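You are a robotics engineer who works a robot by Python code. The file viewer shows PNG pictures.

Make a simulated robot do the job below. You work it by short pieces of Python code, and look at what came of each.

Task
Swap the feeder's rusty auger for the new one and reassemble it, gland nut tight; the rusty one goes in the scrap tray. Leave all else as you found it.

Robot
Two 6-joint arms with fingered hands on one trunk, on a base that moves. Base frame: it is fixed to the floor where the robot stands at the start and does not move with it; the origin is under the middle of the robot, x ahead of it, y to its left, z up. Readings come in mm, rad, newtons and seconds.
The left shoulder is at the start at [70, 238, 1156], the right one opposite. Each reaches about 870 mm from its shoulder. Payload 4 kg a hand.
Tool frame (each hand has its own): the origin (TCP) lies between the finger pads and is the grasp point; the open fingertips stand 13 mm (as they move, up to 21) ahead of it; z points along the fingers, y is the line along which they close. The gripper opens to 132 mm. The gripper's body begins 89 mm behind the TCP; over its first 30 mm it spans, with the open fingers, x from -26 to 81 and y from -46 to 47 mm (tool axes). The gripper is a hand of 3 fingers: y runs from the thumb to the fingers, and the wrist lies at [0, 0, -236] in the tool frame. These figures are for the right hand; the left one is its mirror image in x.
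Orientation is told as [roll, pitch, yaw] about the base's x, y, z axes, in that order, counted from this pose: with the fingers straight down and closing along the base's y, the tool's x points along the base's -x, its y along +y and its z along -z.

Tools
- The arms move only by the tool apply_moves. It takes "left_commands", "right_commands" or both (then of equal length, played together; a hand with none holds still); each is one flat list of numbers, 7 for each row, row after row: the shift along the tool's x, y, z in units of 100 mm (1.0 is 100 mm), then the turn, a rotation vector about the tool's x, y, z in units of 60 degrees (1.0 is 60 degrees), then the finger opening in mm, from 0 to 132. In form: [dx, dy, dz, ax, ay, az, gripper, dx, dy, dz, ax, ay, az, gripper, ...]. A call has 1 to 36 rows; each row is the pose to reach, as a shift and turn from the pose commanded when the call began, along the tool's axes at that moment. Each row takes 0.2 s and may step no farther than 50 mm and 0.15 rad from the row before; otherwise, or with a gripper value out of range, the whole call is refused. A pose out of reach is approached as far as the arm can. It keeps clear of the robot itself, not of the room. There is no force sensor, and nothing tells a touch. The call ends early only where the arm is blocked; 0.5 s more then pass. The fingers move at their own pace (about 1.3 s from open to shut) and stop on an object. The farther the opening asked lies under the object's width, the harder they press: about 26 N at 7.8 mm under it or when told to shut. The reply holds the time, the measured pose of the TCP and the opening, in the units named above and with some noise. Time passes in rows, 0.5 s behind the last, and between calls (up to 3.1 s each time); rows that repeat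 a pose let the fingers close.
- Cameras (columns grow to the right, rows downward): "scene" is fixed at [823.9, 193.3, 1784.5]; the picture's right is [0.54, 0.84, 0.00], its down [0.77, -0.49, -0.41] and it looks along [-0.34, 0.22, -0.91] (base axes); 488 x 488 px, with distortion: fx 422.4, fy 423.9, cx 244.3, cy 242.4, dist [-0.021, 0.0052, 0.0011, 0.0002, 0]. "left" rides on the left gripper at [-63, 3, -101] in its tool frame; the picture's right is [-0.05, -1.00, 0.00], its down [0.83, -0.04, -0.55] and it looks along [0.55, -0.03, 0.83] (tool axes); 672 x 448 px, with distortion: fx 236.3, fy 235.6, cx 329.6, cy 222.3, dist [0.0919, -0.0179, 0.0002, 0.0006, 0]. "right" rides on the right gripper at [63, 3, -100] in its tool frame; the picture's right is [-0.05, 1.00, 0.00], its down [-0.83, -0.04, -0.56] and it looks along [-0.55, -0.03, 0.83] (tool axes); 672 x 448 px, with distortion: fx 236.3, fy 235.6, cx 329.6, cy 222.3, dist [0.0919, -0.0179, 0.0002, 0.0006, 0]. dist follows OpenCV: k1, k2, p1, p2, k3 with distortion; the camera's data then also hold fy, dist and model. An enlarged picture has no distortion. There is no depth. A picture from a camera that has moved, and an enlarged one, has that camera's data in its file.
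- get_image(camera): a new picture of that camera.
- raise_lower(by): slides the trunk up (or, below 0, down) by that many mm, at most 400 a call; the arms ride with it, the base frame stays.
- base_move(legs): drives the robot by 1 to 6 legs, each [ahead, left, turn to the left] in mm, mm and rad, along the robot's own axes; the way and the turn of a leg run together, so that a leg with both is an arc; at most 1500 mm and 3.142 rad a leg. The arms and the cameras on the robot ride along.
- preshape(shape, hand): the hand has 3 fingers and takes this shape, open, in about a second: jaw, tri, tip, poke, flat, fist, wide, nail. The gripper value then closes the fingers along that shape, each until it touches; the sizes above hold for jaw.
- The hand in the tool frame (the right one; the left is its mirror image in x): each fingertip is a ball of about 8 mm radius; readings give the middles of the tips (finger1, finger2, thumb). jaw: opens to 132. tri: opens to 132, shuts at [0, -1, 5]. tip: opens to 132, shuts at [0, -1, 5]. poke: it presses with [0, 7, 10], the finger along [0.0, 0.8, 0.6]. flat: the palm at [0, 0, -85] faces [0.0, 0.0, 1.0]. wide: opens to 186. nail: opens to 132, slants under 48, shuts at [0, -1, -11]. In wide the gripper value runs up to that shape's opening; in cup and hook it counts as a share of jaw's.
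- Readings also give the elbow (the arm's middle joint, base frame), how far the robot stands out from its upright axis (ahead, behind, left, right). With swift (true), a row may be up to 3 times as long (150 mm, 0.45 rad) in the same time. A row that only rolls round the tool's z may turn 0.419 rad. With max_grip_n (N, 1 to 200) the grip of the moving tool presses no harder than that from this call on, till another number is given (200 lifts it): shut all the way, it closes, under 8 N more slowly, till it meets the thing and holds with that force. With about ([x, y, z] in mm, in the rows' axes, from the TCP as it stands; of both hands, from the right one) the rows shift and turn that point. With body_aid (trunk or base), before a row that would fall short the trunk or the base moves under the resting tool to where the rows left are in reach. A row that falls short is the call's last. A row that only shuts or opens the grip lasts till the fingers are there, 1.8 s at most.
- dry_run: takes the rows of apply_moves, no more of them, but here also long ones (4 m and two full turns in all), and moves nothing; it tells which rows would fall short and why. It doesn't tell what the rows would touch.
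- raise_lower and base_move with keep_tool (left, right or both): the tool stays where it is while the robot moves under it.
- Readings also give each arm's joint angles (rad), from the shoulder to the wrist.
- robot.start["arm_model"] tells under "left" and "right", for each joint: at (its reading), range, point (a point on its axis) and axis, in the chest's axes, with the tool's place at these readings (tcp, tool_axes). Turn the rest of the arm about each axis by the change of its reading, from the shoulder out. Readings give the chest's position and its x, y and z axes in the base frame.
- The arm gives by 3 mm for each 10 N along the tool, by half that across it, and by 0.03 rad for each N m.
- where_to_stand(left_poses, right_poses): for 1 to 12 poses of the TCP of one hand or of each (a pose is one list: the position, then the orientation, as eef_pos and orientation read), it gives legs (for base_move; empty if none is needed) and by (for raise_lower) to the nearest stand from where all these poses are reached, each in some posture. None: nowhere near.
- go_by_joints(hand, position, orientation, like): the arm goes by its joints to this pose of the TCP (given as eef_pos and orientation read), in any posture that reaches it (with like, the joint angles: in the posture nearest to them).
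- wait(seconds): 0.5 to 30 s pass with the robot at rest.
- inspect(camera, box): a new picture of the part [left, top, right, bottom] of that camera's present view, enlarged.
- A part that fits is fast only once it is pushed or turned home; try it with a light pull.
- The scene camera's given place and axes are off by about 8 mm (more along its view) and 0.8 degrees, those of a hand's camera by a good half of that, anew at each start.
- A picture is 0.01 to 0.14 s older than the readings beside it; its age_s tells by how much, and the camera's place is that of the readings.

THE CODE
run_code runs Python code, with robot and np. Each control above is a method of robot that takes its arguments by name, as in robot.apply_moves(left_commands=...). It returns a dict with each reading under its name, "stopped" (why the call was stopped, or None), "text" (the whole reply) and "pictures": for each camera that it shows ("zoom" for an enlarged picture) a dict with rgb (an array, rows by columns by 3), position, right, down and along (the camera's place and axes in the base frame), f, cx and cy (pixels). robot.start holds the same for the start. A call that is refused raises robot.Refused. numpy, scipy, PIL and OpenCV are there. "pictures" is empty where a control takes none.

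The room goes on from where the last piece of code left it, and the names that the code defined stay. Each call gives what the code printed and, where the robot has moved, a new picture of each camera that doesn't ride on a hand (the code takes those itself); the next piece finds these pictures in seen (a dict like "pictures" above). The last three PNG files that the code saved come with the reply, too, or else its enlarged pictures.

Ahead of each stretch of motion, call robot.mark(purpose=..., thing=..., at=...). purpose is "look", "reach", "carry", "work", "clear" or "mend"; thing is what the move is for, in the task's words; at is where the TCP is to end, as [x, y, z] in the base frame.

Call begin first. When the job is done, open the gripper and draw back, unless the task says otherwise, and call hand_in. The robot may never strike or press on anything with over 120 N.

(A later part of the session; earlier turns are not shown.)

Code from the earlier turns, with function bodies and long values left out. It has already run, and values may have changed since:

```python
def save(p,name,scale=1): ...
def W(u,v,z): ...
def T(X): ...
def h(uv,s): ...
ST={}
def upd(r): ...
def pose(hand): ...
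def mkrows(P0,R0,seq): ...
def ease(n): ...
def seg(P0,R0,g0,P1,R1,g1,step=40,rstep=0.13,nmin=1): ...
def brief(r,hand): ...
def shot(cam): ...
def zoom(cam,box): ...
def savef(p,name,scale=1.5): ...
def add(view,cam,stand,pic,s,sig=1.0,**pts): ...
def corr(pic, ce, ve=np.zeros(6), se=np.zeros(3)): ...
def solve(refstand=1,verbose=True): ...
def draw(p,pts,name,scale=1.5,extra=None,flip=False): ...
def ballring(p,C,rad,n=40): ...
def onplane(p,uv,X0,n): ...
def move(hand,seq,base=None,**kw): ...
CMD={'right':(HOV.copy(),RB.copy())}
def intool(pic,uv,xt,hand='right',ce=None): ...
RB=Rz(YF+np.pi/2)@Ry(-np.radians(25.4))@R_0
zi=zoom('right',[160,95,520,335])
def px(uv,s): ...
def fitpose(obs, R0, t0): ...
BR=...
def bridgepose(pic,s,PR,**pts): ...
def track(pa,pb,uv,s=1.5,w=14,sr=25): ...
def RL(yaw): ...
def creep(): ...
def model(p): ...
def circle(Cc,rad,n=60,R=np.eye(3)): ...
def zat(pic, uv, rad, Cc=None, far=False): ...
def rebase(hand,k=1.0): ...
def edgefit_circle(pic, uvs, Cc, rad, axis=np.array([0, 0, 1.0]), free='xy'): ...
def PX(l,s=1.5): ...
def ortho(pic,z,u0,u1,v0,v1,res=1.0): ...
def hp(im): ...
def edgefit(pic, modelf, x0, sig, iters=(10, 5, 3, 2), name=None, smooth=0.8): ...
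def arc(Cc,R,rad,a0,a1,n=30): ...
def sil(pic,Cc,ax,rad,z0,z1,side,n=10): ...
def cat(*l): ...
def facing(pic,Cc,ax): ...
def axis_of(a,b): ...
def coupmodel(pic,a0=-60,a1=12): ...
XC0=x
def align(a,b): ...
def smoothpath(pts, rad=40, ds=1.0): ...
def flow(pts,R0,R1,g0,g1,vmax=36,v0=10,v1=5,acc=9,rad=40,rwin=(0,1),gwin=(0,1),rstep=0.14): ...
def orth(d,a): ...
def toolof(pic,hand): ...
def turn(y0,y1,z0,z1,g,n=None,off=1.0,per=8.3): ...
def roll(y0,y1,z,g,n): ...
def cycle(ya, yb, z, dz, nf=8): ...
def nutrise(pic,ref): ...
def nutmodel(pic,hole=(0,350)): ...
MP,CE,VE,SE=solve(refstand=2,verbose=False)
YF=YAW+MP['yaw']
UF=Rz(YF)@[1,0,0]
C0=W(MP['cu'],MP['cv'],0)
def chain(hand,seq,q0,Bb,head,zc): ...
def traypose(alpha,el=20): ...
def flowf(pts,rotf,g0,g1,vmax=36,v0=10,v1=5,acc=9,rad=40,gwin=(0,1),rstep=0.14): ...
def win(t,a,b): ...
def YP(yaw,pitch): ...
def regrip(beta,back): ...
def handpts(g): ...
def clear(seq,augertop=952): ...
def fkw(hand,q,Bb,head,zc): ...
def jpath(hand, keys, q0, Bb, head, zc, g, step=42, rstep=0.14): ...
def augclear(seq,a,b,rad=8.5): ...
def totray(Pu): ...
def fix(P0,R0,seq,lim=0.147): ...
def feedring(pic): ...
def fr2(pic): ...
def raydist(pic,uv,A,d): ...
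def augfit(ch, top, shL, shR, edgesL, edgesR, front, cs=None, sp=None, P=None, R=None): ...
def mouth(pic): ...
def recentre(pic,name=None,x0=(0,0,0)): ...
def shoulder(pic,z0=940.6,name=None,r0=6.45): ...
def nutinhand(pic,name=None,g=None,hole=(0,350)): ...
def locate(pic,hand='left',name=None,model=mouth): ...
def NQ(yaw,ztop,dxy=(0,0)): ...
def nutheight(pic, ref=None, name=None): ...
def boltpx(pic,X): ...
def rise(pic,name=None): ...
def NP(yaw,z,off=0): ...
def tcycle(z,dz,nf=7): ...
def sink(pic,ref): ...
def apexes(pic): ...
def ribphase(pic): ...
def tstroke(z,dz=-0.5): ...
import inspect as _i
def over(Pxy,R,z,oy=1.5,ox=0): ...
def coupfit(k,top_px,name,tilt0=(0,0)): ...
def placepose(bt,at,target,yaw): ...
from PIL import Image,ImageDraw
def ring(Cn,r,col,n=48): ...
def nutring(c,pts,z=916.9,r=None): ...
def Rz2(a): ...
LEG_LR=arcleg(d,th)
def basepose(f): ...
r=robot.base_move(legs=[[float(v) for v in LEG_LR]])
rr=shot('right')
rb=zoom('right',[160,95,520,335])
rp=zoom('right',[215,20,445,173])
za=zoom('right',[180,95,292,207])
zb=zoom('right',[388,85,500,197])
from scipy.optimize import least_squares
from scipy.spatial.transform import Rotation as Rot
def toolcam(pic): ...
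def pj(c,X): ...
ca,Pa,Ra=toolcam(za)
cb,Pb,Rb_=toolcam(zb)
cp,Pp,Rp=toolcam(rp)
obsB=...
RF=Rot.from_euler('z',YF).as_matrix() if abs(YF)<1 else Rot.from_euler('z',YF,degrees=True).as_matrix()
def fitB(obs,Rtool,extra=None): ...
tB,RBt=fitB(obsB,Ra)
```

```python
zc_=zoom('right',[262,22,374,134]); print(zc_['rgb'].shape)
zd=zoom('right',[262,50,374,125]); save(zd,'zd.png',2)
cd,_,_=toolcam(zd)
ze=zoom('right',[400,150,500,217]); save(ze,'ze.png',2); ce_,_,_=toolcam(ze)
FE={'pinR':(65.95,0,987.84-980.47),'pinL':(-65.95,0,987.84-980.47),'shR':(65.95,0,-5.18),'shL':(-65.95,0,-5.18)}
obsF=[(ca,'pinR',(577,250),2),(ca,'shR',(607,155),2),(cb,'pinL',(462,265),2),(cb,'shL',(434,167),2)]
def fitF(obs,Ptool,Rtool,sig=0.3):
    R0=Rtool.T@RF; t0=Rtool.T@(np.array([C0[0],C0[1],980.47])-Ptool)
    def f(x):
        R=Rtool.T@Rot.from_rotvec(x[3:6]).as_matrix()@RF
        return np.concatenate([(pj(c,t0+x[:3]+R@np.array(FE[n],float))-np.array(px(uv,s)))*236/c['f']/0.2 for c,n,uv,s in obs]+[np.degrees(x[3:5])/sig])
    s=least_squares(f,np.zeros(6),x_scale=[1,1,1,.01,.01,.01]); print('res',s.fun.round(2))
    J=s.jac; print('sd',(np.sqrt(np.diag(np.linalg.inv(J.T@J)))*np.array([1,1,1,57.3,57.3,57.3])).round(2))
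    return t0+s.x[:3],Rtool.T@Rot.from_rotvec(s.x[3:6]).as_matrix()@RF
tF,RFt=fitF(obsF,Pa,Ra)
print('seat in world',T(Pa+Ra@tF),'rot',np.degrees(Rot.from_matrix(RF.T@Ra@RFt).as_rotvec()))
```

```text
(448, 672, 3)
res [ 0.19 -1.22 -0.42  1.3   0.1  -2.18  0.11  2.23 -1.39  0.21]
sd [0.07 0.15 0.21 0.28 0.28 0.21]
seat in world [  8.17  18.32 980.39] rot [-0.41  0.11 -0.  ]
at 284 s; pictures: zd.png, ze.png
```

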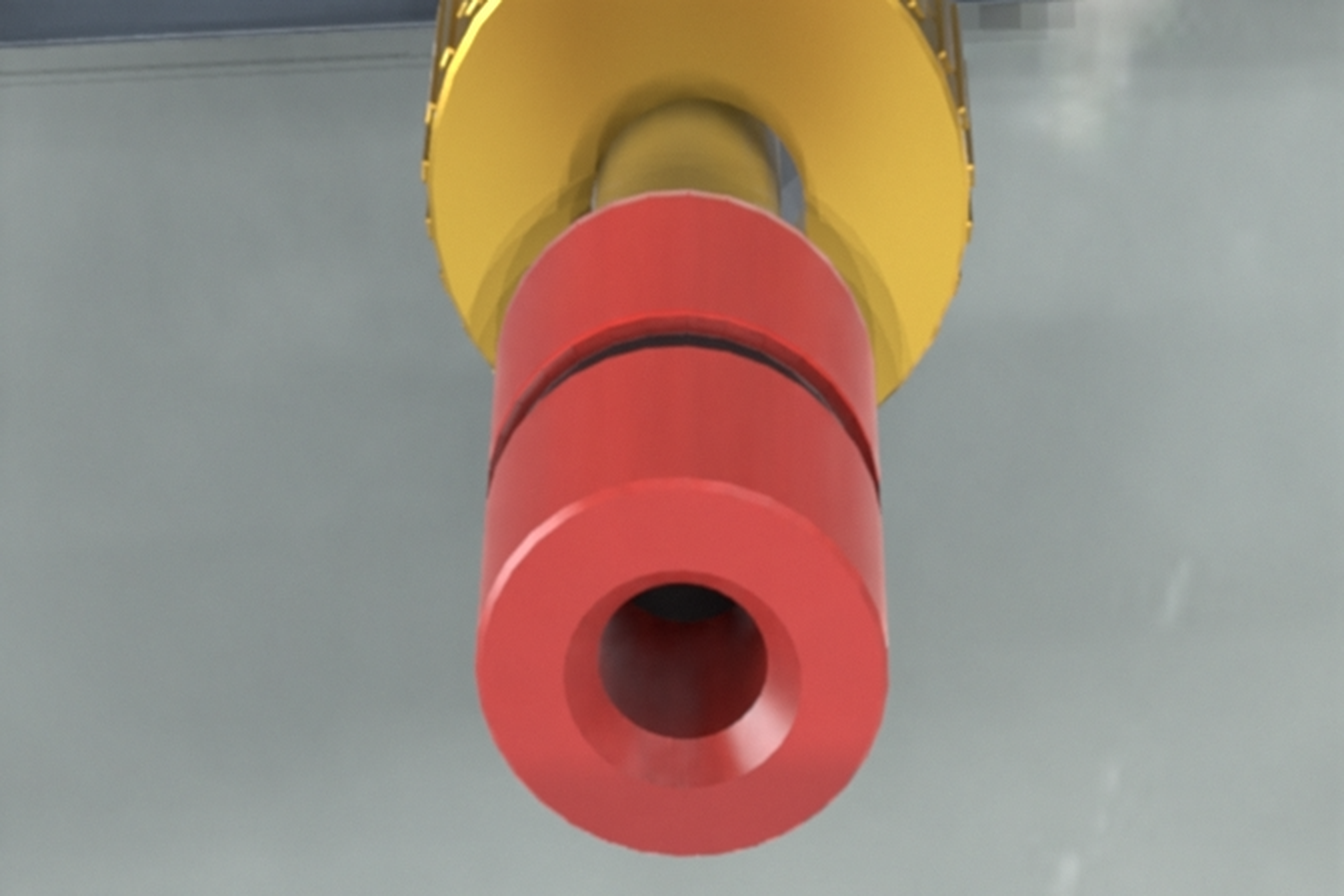

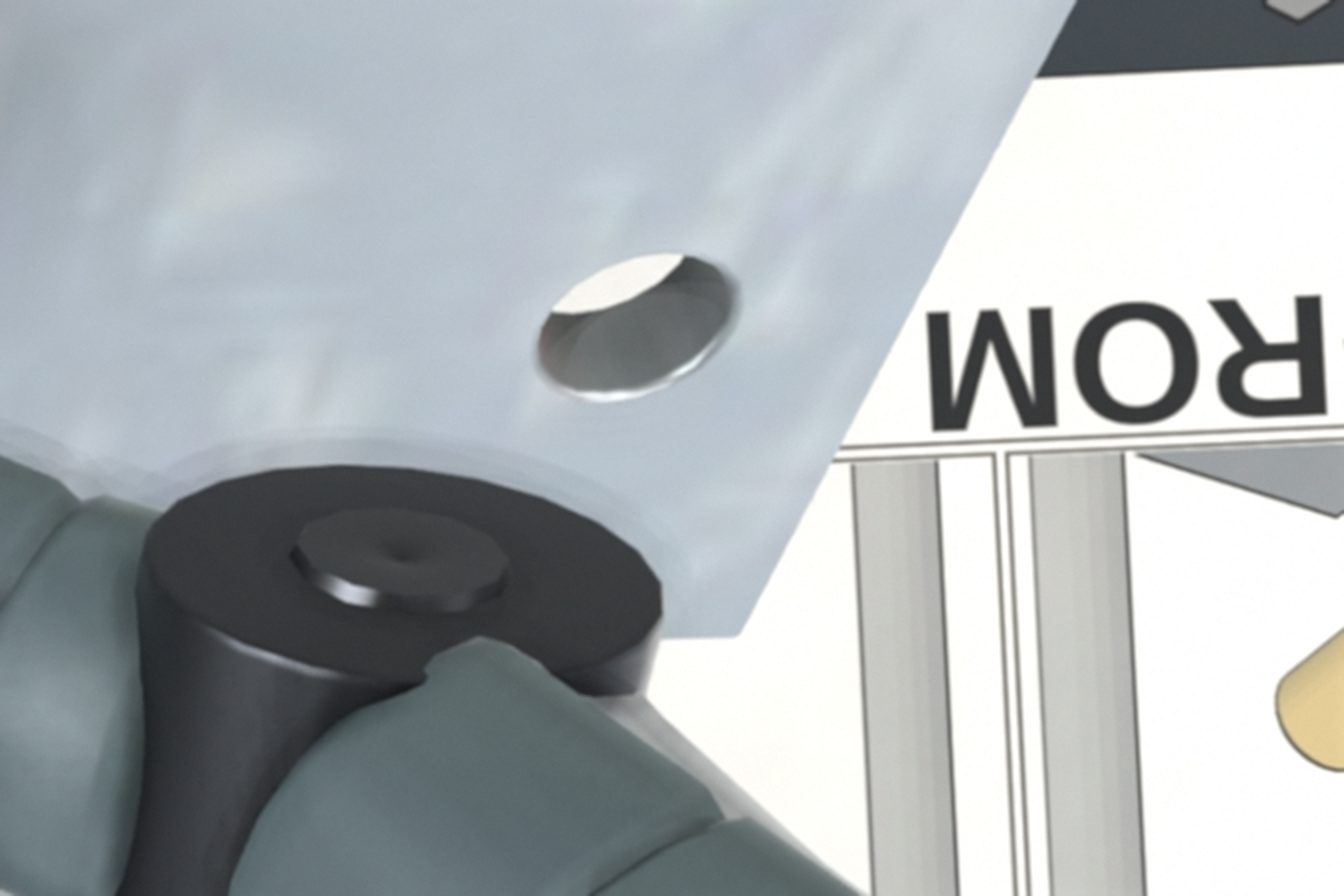

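```python
BR2=dict(BR); 
obsB2=[o for o in obsB if o[1] not in('hL',)]+[(ce_,'plBL',(740,637),2),(ce_,'hL',(637,328),2)]
tB,RBt=fitB(obsB2,Ra)
print('bridge in tool',tB,'world',T(Pa+Ra@tB),'rot',np.degrees(Rot.from_matrix(RF.T@Ra@RBt).as_rotvec()))
tB2,RBt2=fitB([o for o in obsB2 if not o[1].startswith('pu')],Ra)
print('no pu: bridge in tool',tB2,'world',T(Pa+Ra@tB2),'rot',np.degrees(Rot.from_matrix(RF.T@Ra@RBt2).as_rotvec()))
FE['shR']=(65.95,0,-6.2); FE['shL']=(-65.95,0,-6.2)
tF,RFt=fitF(obsF,Pa,Ra)
print('seat in world',T(Pa+Ra@tF),'rot',np.degrees(Rot.from_matrix(RF.T@Ra@RFt).as_rotvec()))
# coupling top in feeder axes
u=np.array(px((682,679),2)); dr=cd['along']+cd['right']*(u[0]-cd['cx'])/cd['f']+cd['down']*(u[1]-cd['cy'])/cd['f']
o=RFt.T@(cd['position']-tF); dr=RFt.T@dr
for zz in (-9.5,-8.8,-8.1): print('coupling top',zz,(o+dr*(zz-o[2])/dr[2]).round(2))
c=corr(zd,CE['right'])
res=edgefit(c,coupmodel(c),np.array([*C0[:2],940.6,0,0,*XC0[5:]]),[4,4,3,0.03,0.03,0.005,0.005,0.005]); print('coupling',res,T(res[0][:3]))
print('CMD',T(CMD['right'][0]),'RB vs now',np.degrees(Rot.from_matrix(Ra@RB.T).as_rotvec()))
```

```text
res [ 0.12 -0.31 -0.07  0.47 -0.11  0.04 -0.01 -0.19 -0.   -0.22  0.13  0.44  0.14 -0.03 -0.21 -0.23]
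sd [0.04 0.16 0.08 0.24 0.2  0.07]
bridge in tool [11.39  0.29 32.15] world [  -0.47   22.32 1034.57] rot [6.07 1.36 0.87]
res [ 0.05 -0.01 -0.06  0.06 -0.   -0.03  0.09  0.08  0.1  -0.02 -0.2  -0.08]
sd [0.05 0.17 0.09 0.25 0.23 0.09]
no pu: bridge in tool [11.32  0.29 32.09] world [  -0.47   22.36 1034.65] rot [5.76 1.36 0.87]
res [-0.47  0.7   0.55 -0.71  0.75 -0.29 -0.84  0.28 -0.06  0.25]
sd [0.07 0.15 0.21 0.27 0.27 0.2 ]
seat in world [  8.16  18.37 980.82] rot [-0.01  0.08 -0.03]
coupling top -9.5 [ 0.64  0.08 -9.5 ]
coupling top -8.8 [ 0.6  -0.38 -8.8 ]
coupling top -8.1 [ 0.56 -0.84 -8.1 ]
coupling (array([777.06, 536.19, 939.84,  -0.01,   0.01,  12.44,  31.57,   7.16]), 0.23676894561290274) [  9.15  18.29 939.84]
CMD [   7.81   16.6  1068.52] RB vs now [-0.27  0.13  0.43]
at 284 s; pictures: none, as the robot has not moved
```

```python
tB,RBt=tB2,RBt2
CMD['right']=(Pa.copy(),Ra.copy())
def seatpose(Ptool,Rtool,tF,RFt,tB,RBt):
    Rn=Rtool@RFt@RBt.T; return Ptool+Rtool@tF-Rn@tB,Rn
PSe,RSe=seatpose(Pa,Ra,tF,RFt,tB,RBt)
print(T(PSe),np.degrees(Rot.from_matrix(RSe@Ra.T).as_rotvec()))
Z=np.array([0,0,1.])
H1=PSe+Z*37
def interp(P0,R0,P1,R1,fs,g):
    rv=Rot.from_matrix(R0.T@R1).as_rotvec()
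    return [(P0+(P1-P0)*f,R0@Rot.from_rotvec(rv*f).as_matrix(),g) for f in fs]
sqA=interp(Pa,Ra,H1,RSe,(0.15,0.4,0.7,0.92,1),0)
full=sqA+[(PSe+Z*d,RSe,0) for d in (20,5,-8)]
rows=mkrows(Pa,Ra,full)
r=robot.dry_run(right_commands=[float(v) for v in np.ravel(rows)]); print(r['text'][:700])
print(ST['right_joint angles'])
```

```text
[   7.79   18.39 1014.85] [-5.58 -1.95 -0.9 ]
every row is in reach
right fingertips at the last pose, as now bent (base frame): [[753.0, 523.0, 997.0], [751.0, 546.0, 1005.0], [803.0, 540.0, 1003.0]]
[0.01, 0.021, 0.0, 2.054, -0.086, -1.635, -1.34]
at 284 s; pictures: scene
```

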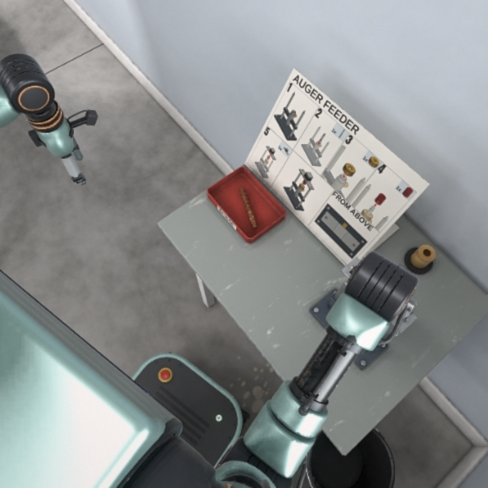

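```python
robot.mark(purpose='carry',thing='motor bridge',at=[float(v) for v in PSe])
r=move('right',sqA)
za=zoom('right',[175,105,287,180]); zb=zoom('right',[385,95,497,170])
save(za,'za.png',2); save(zb,'zb.png',2)
rb=zoom('right',[160,60,520,300]); save(rb,'rb.png',1.5)
```

```text
t 286.2 stopped None | right T [   6.89   17.44 1051.1 ] ori [ -1.32 -19.48  96.89] gap 34.3 q [0.059, 0.045, 0.0, 1.97, -0.065, -1.703, -1.323] zc 1479.0
   right joints allow a turn about the tool's z of [4.189, -1.571]
  err [-0.79 -1.05 -0.75] [ 0.12 -0.12  0.1 ] tips [[12.5, 24.2, 5.2], [-11.7, 24.2, 5.5], [-0.1, -26.2, 4.1]]
at 286 s; pictures: scene, za.png, zb.png, rb.png
```

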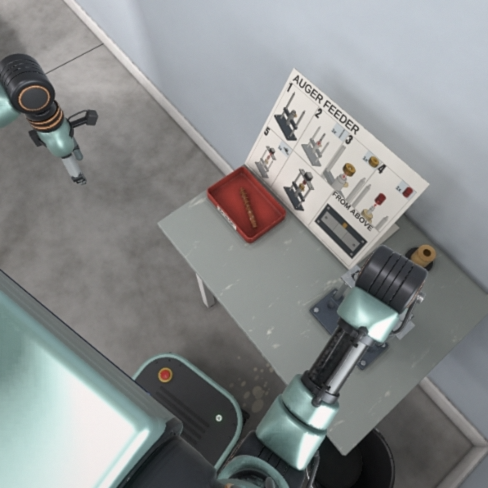

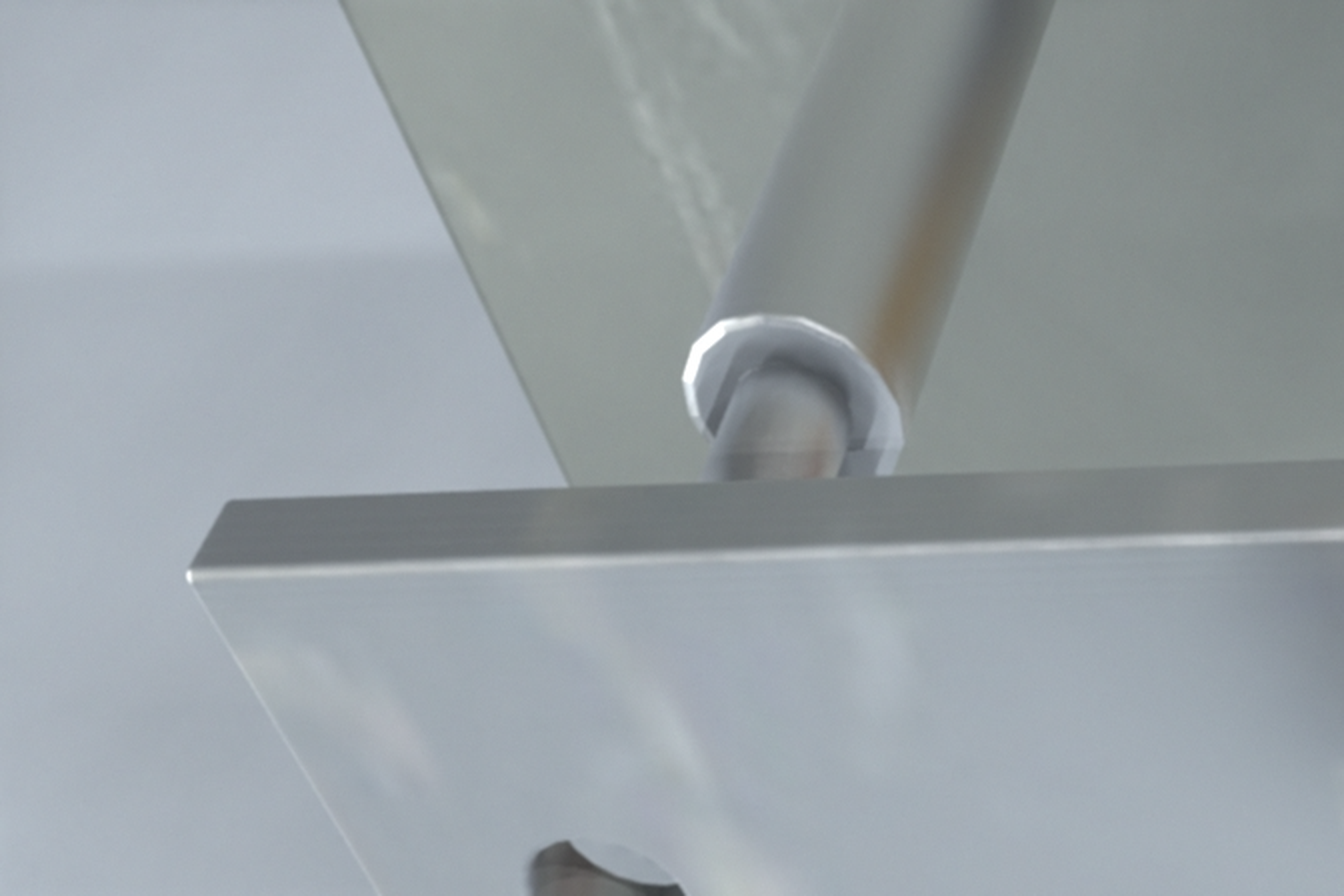

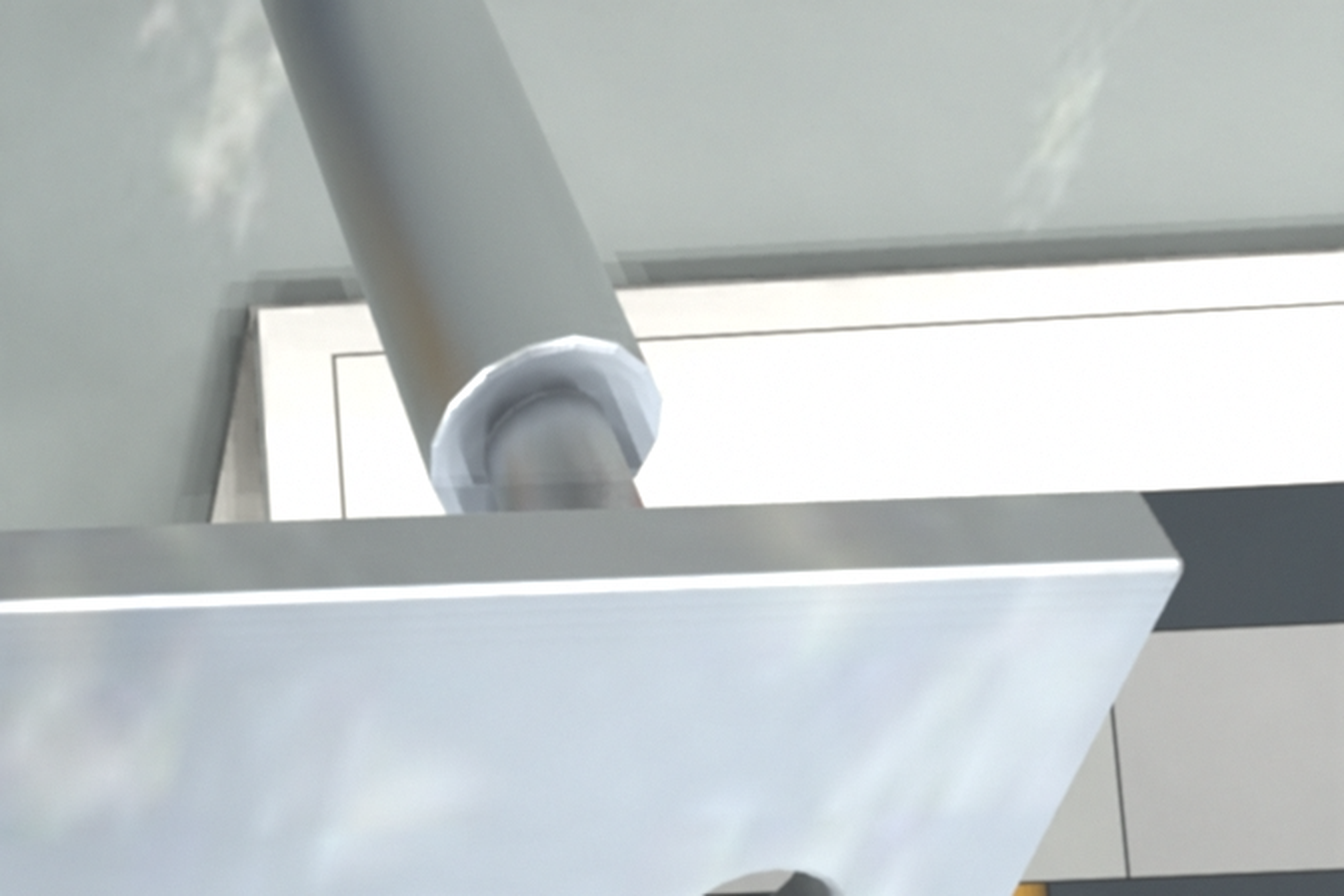

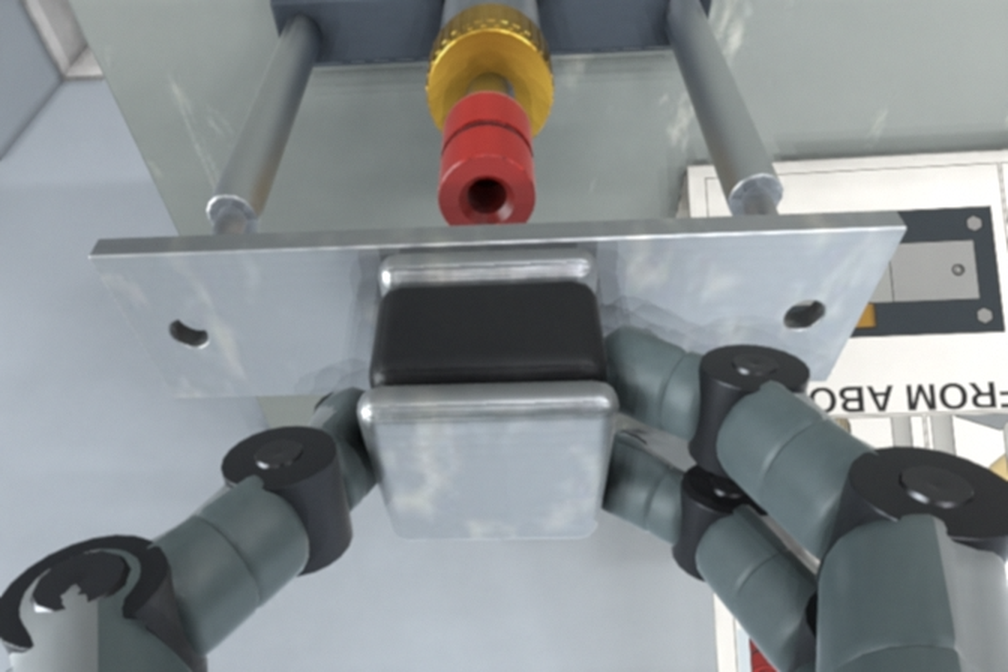

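```python
ca,Pa,Ra=toolcam(za); cb,_,_=toolcam(zb)
oa=[(682,383),(692,345),(722,320),(766,315),(804,318),(850,343),(884,380),(901,415),(904,440),(893,472),(690,415),(712,435)]
ob=[(431,462),(434,440),(447,408),(485,368),(530,345),(576,335),(615,342),(645,365),(662,405),(657,438),(637,475),(447,512)]
def rayF(c,uv,s,t,R,z):
    u=np.array(px(uv,s)); d=c['along']+c['right']*(u[0]-c['cx'])/c['f']+c['down']*(u[1]-c['cy'])/c['f']
    o=R.T@(c['position']-t); d=R.T@d; return o+d*(z-o[2])/d[2]
def fitRings(Ptool,Rtool,sets):
    t0=Rtool.T@(np.array([C0[0],C0[1],980.47])-Ptool)
    def f(x):
        R=Rtool.T@Rot.from_rotvec(x[3:6]).as_matrix()@RF; out=[]
        for c,pts,cx in sets:
            for p in pts:
                q=rayF(c,p,2,t0+x[:3],R,-6.2); out.append((np.hypot(q[0]-cx,q[1])-x[6])/0.15)
        return np.r_[out,np.degrees(x[3:5])/0.2]
    s=least_squares(f,np.r_[np.zeros(6),7.3],x_scale=[1,1,1,.01,.01,.01,1]); print('rms',s.fun.std().round(2),'r',s.x[6])
    J=s.jac; print('sd',(np.sqrt(np.diag(np.linalg.inv(J.T@J)))*np.array([1,1,1,57.3,57.3,57.3,1])).round(2))
    return t0+s.x[:3],Rtool.T@Rot.from_rotvec(s.x[3:6]).as_matrix()@RF
tF,RFt=fitRings(Pa,Ra,[(ca,oa,65.95),(cb,ob,-65.95)])
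print('seat in world',T(Pa+Ra@tF),'rot',np.degrees(Rot.from_matrix(RF.T@Ra@RFt).as_rotvec()))
# bridge check
for c,n,uv in ((ca,'plFR',(186,578)),(cb,'plFL',(1184,566))): print(n,(pj(c,tB+RBt@np.array(BR[n]))+0.5)*2-0.5,uv)
print('bridge rel. seat',(RFt.T@(tB-tF)).round(2),np.degrees(Rot.from_matrix(RFt.T@RBt).as_rotvec()))
for n in ('hR','hL'): print(n,(RFt.T@(tB+RBt@np.array(BR[n])-tF)).round(2))
zd=zoom('right',[268,70,380,145]); c=corr(zd,CE['right']); Pd,Rd=toolof(zd,'right')
def cm(pic):
    return coupmodel(pic)
res=edgefit(c,coupmodel(c),np.array([*C0[:2],940.2,0,0,*XC0[5:]]),[4,4,3,0.02,0.02,0.005,0.005,0.005],name='zd.png'); print('coupling',res[1],T(res[0][:3]),res[0][3:5],'rel seat',RFt.T@(Rd.T@(res[0][:3]-Pd)-tF))
```

```text
rms 0.88 r 6.4609497183138185
sd [0.06 0.11 0.11 0.2  0.18 0.12 0.03]
seat in world [  8.26  18.66 980.63] rot [0.01 0.15 0.1 ]
plFR [185.32 576.88] (186, 578)
plFL [1185.77  566.37] (1184, 566)
bridge rel. seat [-0.4   0.   36.65] [ 0.01 -0.14 -0.03]
hR [65.53 -0.03 36.81]
hL [-66.33   0.04  36.49]
coupling 0.17197720737023645 [  8.98  18.86 939.54] [-0.  0.] rel seat [  0.83   0.19 -41.08]
at 286 s; pictures: zd.png
```

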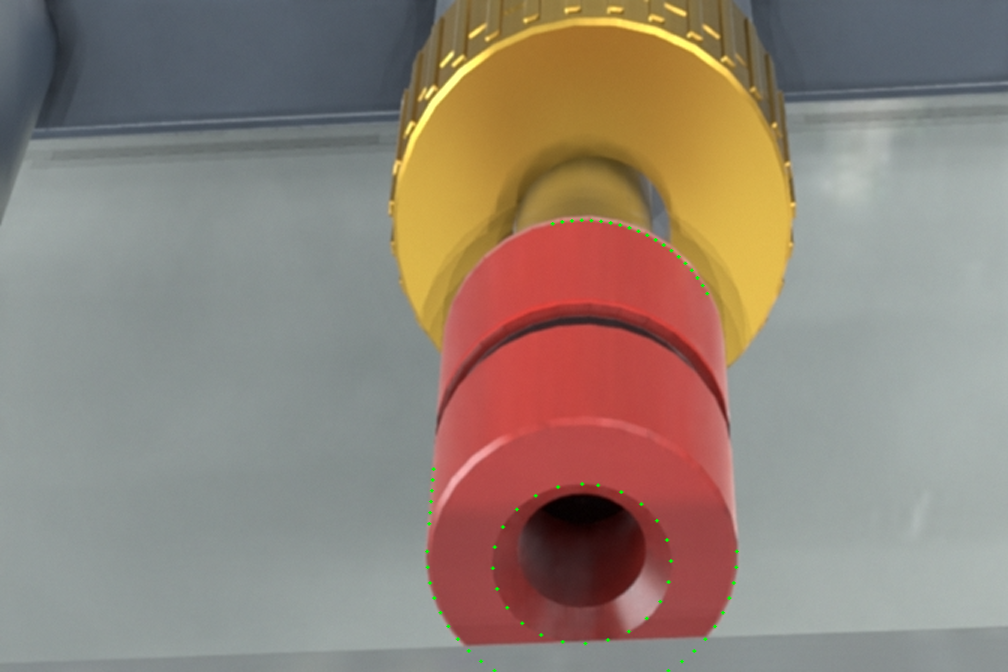

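```python
P0,R0=CMD['right']
dl=0.6*UF
robot.mark(purpose='carry',thing='motor bridge',at=[float(v) for v in P0+dl-Z*36.6])
sq=[(P0+dl*min(1,d/12)-Z*d,R0,0) for d in (5,12,18,22,25,28,31)]
r=move('right',sq)
za=zoom('right',[165,125,277,200]); zb=zoom('right',[395,115,507,190])
save(za,'za.png',1.5); save(zb,'zb.png',1.5)
rb=zoom('right',[160,60,520,300]); save(rb,'rb.png',1.5)
```

```text
t 287.8 stopped None | right T [   8.91   17.52 1022.  ] ori [ -1.32 -19.48  96.89] gap 34.3 q [0.026, 0.047, 0.0, 1.908, -0.063, -1.607, -1.316] zc 1479.0
   right joints allow a turn about the tool's z of [4.189, -1.571]
  err [ 0.61 -0.82  1.15] [ 0.12 -0.12  0.1 ] tips [[12.5, 24.2, 5.2], [-11.7, 24.2, 5.5], [-0.1, -26.2, 4.1]]
at 288 s; pictures: scene, za.png, zb.png, rb.png
```

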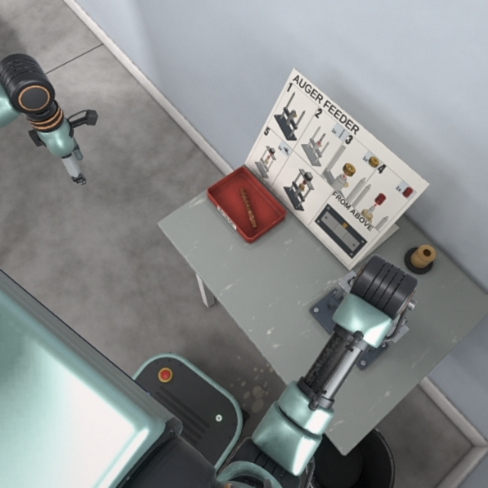

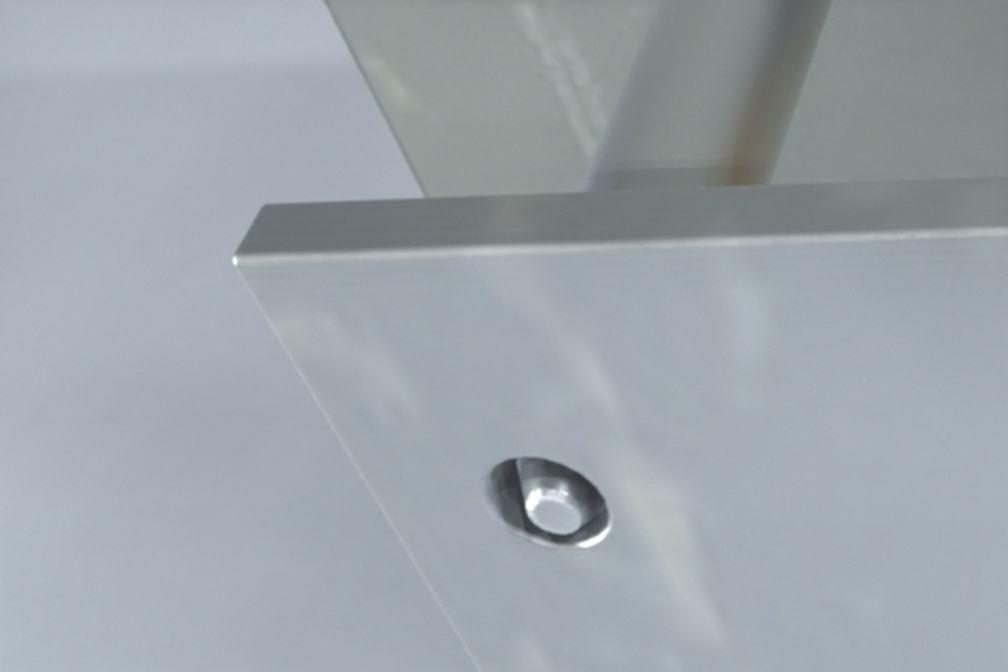

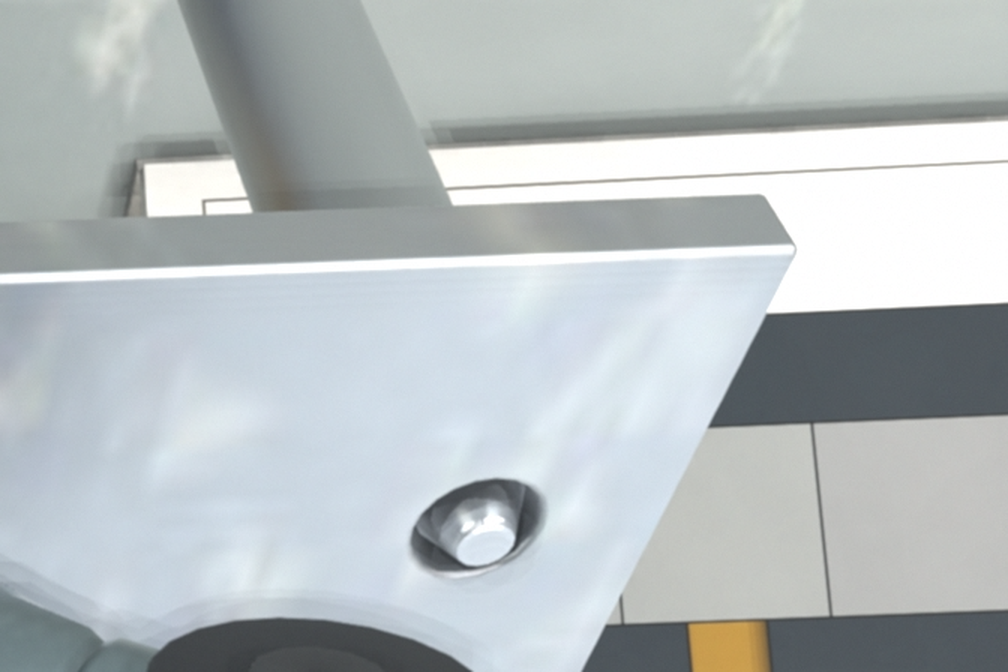

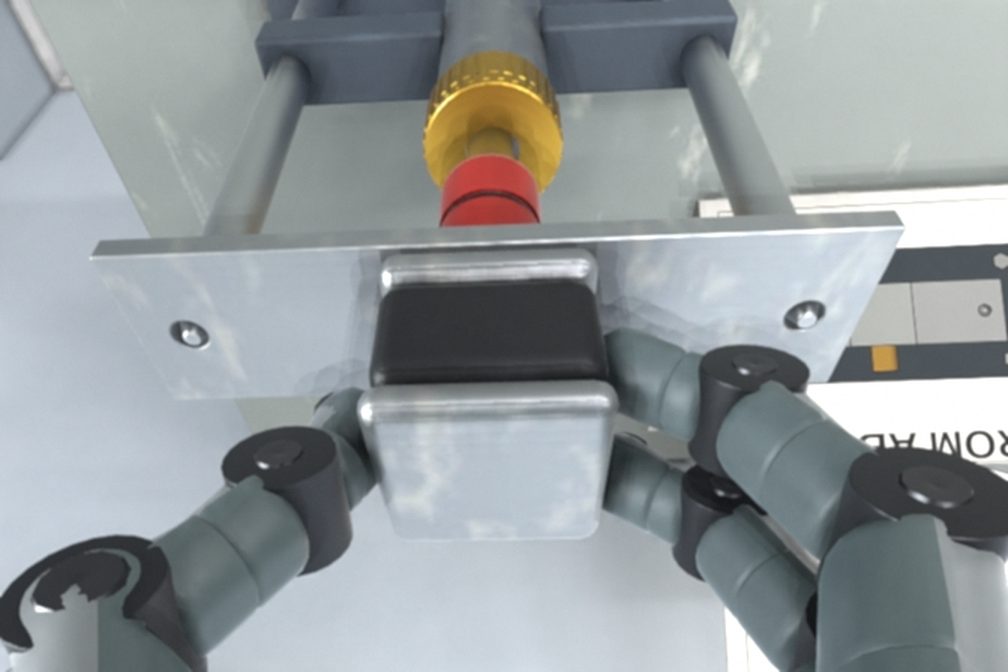

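```python
P0,R0=CMD['right']
robot.mark(purpose='work',thing='motor bridge, push home',at=[float(v) for v in P0-Z*6.5])
sq=[(P0-Z*d,R0,0) for d in (3,6,9,11.5,13)]
r=move('right',sq)
za=zoom('right',[165,135,277,210]); zb=zoom('right',[395,125,507,200])
save(za,'za.png',1.5); save(zb,'zb.png',1.5)
rb=zoom('right',[160,60,520,300]); save(rb,'rb.png',1.5)
```

```text
t 289.0 stopped None | right T [   8.16   18.   1014.2 ] ori [ -1.26 -20.    96.89] gap 34.6 q [0.021, 0.044, 0.0, 1.885, -0.068, -1.574, -1.314] zc 1479.6
   right joints allow a turn about the tool's z of [4.189, -1.571]
  err [-0.19 -0.42  6.35] [ 0.63 -0.    0.12] tips [[11.8, 23.5, 5.4], [-11.7, 24.2, 5.5], [-0.1, -26.2, 4.1]]
at 289 s; pictures: scene, za.png, zb.png, rb.png
```

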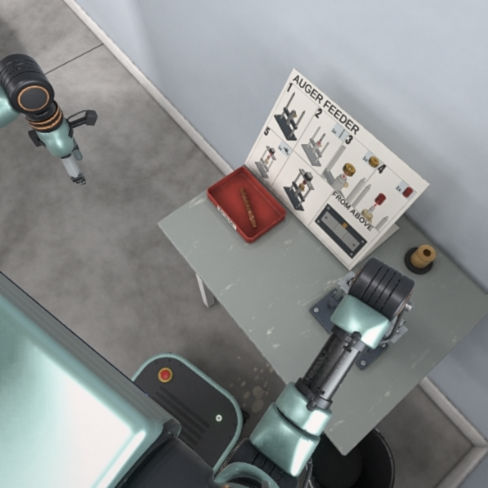

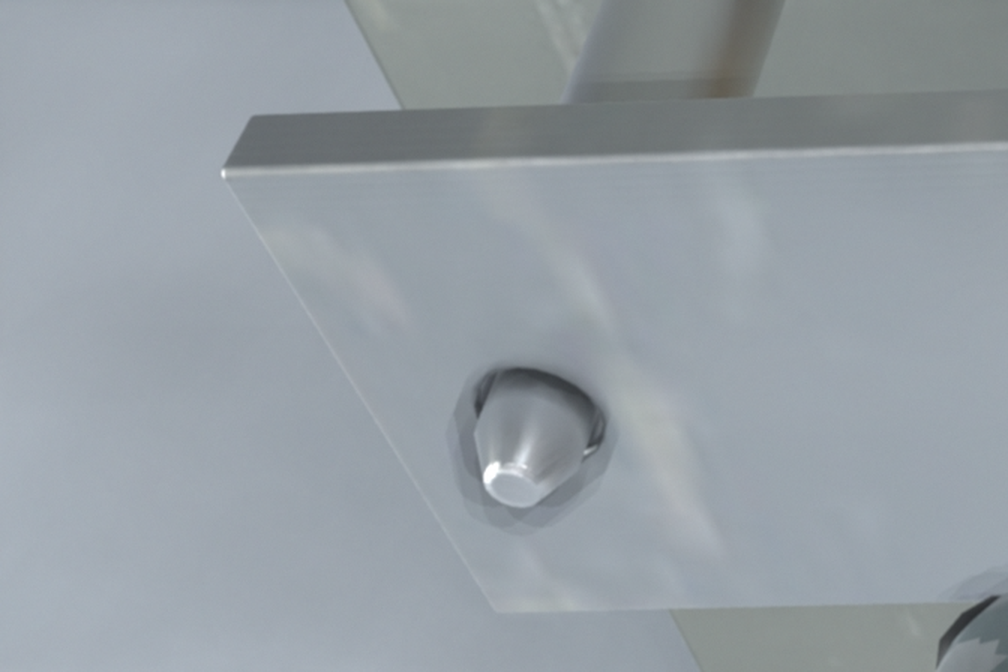

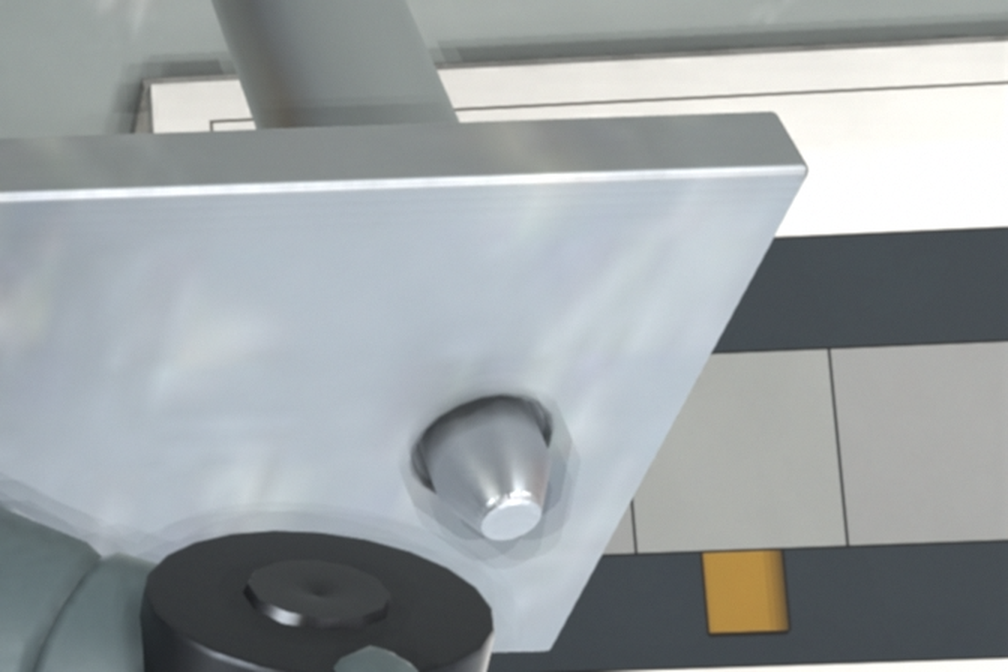

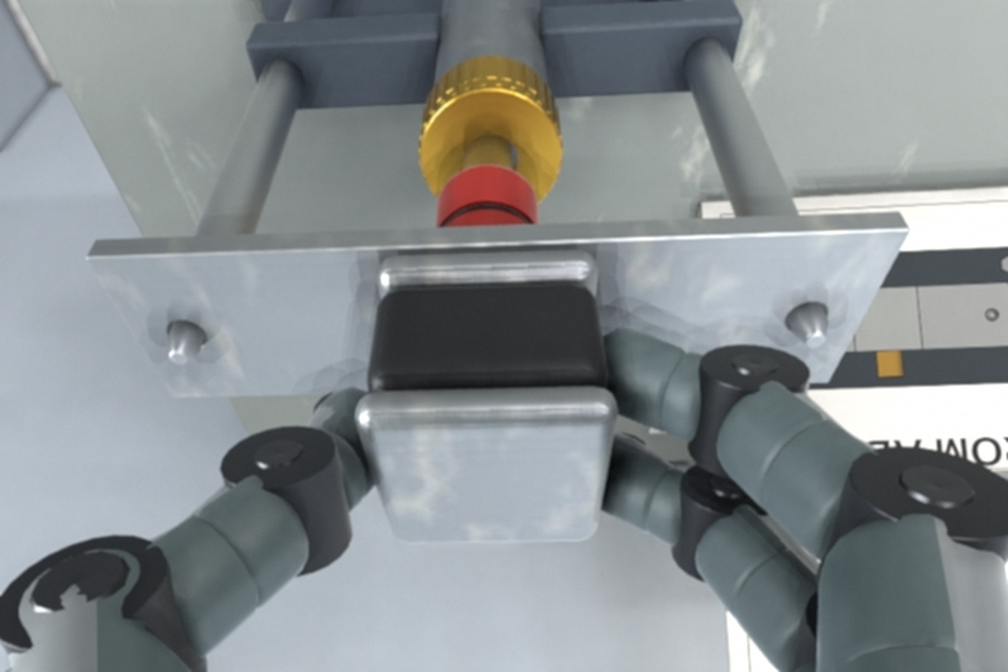

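```python
ca,Pa,Ra=toolcam(za); cb,_,_=toolcam(zb)
obs3=[(ca,'plFR',(222,175),1.5),(ca,'plBR',(497,613),1.5),(cb,'plFL',(808,171),1.5),(cb,'plBL',(552,651),1.5),(ca,'hR',(540,414),1.5),(cb,'hL',(483,445),1.5)]
t3,R3=fitB(obs3,Ra)
print('bridge world',T(Pa+Ra@t3),'rot',np.degrees(Rot.from_matrix(RF.T@Ra@R3).as_rotvec()))
for c,uv,cx in ((ca,(513,486),65.95),(cb,(511,519),-65.95)):
    best=min(((np.hypot(*(rayF(c,uv,1.5,t3,R3,z)[:2]-[cx,0])),z) for z in np.arange(3,10,0.05)))
    print('pin stands out',round(best[1],2),'miss',round(best[0],2))
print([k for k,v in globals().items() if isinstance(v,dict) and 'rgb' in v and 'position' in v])
```

```text
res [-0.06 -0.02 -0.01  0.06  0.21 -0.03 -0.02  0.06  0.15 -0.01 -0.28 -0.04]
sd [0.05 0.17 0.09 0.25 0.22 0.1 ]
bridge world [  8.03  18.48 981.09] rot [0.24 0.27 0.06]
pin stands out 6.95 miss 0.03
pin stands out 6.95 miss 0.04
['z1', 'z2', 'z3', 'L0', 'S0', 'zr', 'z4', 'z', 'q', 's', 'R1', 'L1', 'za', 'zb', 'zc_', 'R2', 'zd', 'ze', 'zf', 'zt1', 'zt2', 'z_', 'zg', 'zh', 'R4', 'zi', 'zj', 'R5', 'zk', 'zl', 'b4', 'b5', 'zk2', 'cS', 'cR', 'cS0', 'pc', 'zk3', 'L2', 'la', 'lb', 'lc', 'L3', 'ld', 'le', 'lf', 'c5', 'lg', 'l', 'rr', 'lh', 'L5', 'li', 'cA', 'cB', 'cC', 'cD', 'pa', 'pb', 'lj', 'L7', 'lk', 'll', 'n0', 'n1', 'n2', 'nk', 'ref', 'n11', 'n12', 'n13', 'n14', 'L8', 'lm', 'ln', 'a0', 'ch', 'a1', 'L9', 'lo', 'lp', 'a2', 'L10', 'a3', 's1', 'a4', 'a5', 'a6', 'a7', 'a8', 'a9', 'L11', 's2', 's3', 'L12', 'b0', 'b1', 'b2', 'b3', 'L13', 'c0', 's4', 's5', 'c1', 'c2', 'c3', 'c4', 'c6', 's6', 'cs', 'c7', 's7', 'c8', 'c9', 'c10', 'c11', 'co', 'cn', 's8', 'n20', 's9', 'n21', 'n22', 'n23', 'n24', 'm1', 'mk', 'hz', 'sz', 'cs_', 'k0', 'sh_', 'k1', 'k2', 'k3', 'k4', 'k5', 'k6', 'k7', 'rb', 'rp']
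at 289 s; pictures: none, as the robot has not moved
```

```python
for k in ['R1','R2','zf','zt1','zt2','zg','zh','R4','zi','zj','R5','zk','zl','b4','b5','zk2','zk3']:
    p=globals()[k]; print(k,T(np.array(p['position'],float)).round(0),p['f'],p['cx'],p['cy'])
ims=[Image.fromarray(globals()[k]['rgb']).resize((504,336)) for k in ['zg','zh','R4','zi','zj','R5','zk','zl','b4']]
M=Image.new('RGB',(1512,1008))
for i,im in enumerate(ims): M.paste(im,((i%3)*504,(i//3)*336))
M.save('M.png')
```

```text
R1 [-274.   12. 1563.] 236.3 329.6 222.3
R2 [  -4. -143. 1181.] 236.3 329.6 222.3
zf [  -4. -143. 1181.] 1416.8 298.2 401.7
zt1 [  -4. -143. 1181.] 1424.1 1113.1 222.8
zt2 [  -4. -143. 1181.] 1198.0 -494.4 309.5
zg [   4.  -93. 1104.] 574.7 324.1 303.1
zh [   4.  -93. 1104.] 708.6 335.1 640.1
R4 [   5.  -80. 1071.] 236.3 329.6 222.3
zi [   5.  -80. 1071.] 449.5 318.6 237.0
zj [   5.  -80. 1071.] 708.6 335.1 640.1
R5 [   4.  -82. 1133.] 236.3 329.6 222.3
zk [ 346. -503. 1133.] 449.5 318.6 237.0
zl [   4.  -82. 1133.] 706.5 335.0 584.1
b4 [-296. -115.  894.] 490.5 325.7 287.7
b5 [-294. -115.  907.] 490.5 325.7 287.7
zk2 [   4.  -82. 1133.] 449.5 318.6 237.0
zk3 [   5.  -82. 1133.] 449.5 318.6 237.0
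at 289 s; pictures: M.png
```

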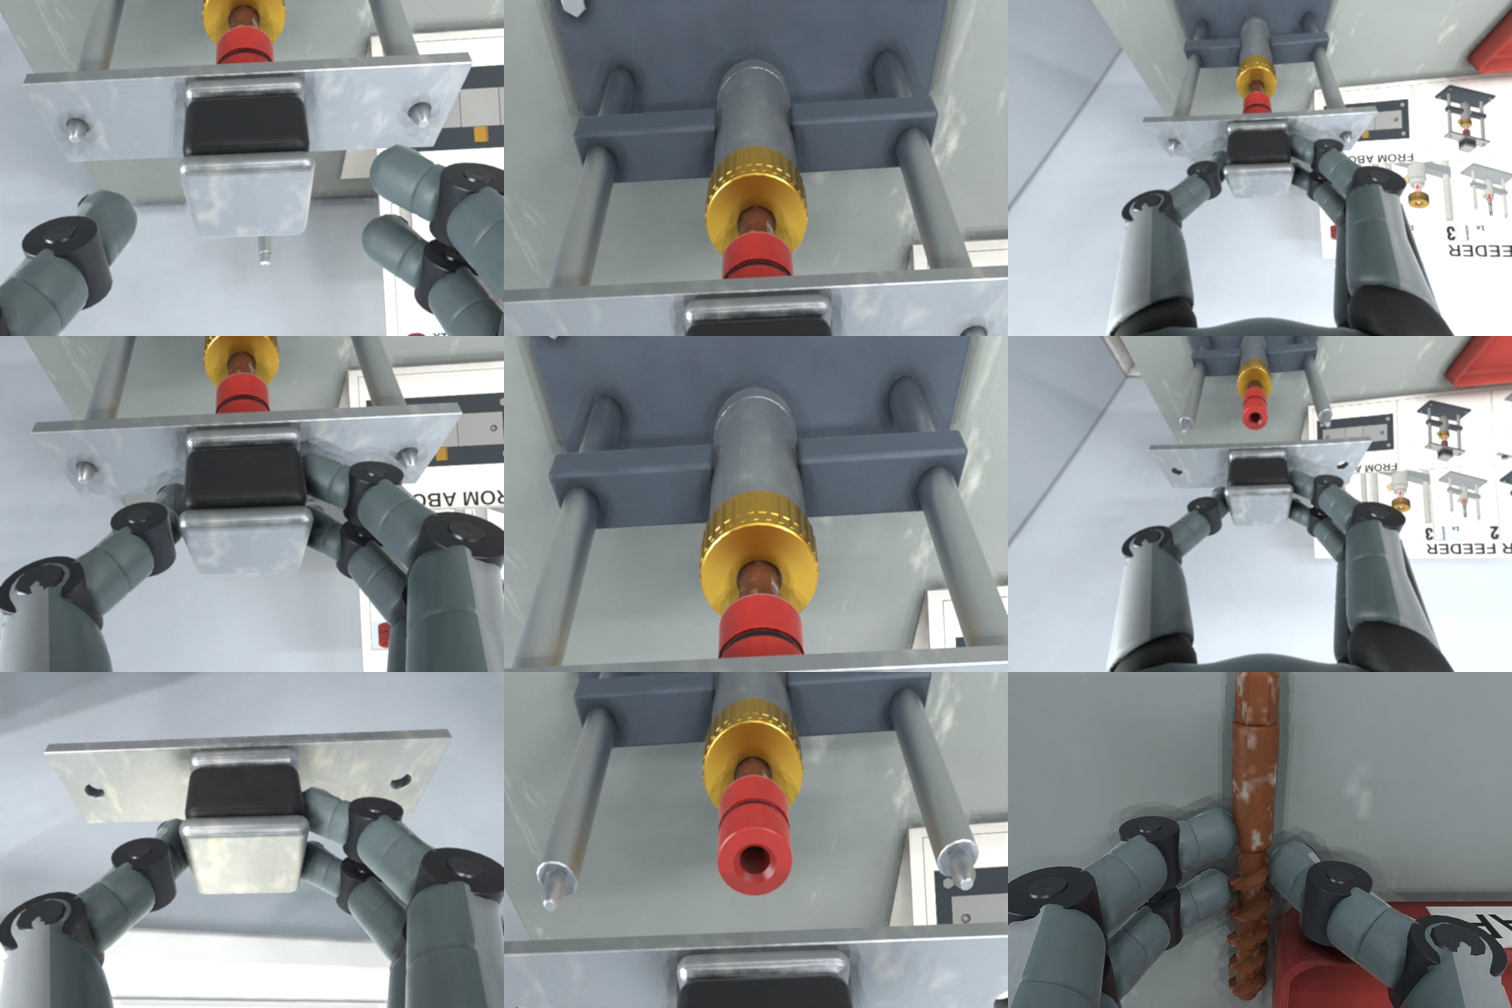

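```python
im=Image.fromarray(zi['rgb'])
A=im.crop((30,100,180,230)).resize((750,650),Image.BICUBIC); B=im.crop((480,85,630,215)).resize((750,650),Image.BICUBIC)
M=Image.new('RGB',(1500,650)); M.paste(A,(0,0)); M.paste(B,(750,0)); M.save('M.png')
zn=zoom('right',[160,95,520,335]); im=Image.fromarray(zn['rgb'])
A=im.crop((40,85,190,215)).resize((750,650),Image.BICUBIC); B=im.crop((470,70,620,200)).resize((750,650),Image.BICUBIC)
M=Image.new('RGB',(1500,650)); M.paste(A,(0,0)); M.paste(B,(750,0)); M.save('M2.png')
```

```text
at 289 s; pictures: M.png, M2.png
```

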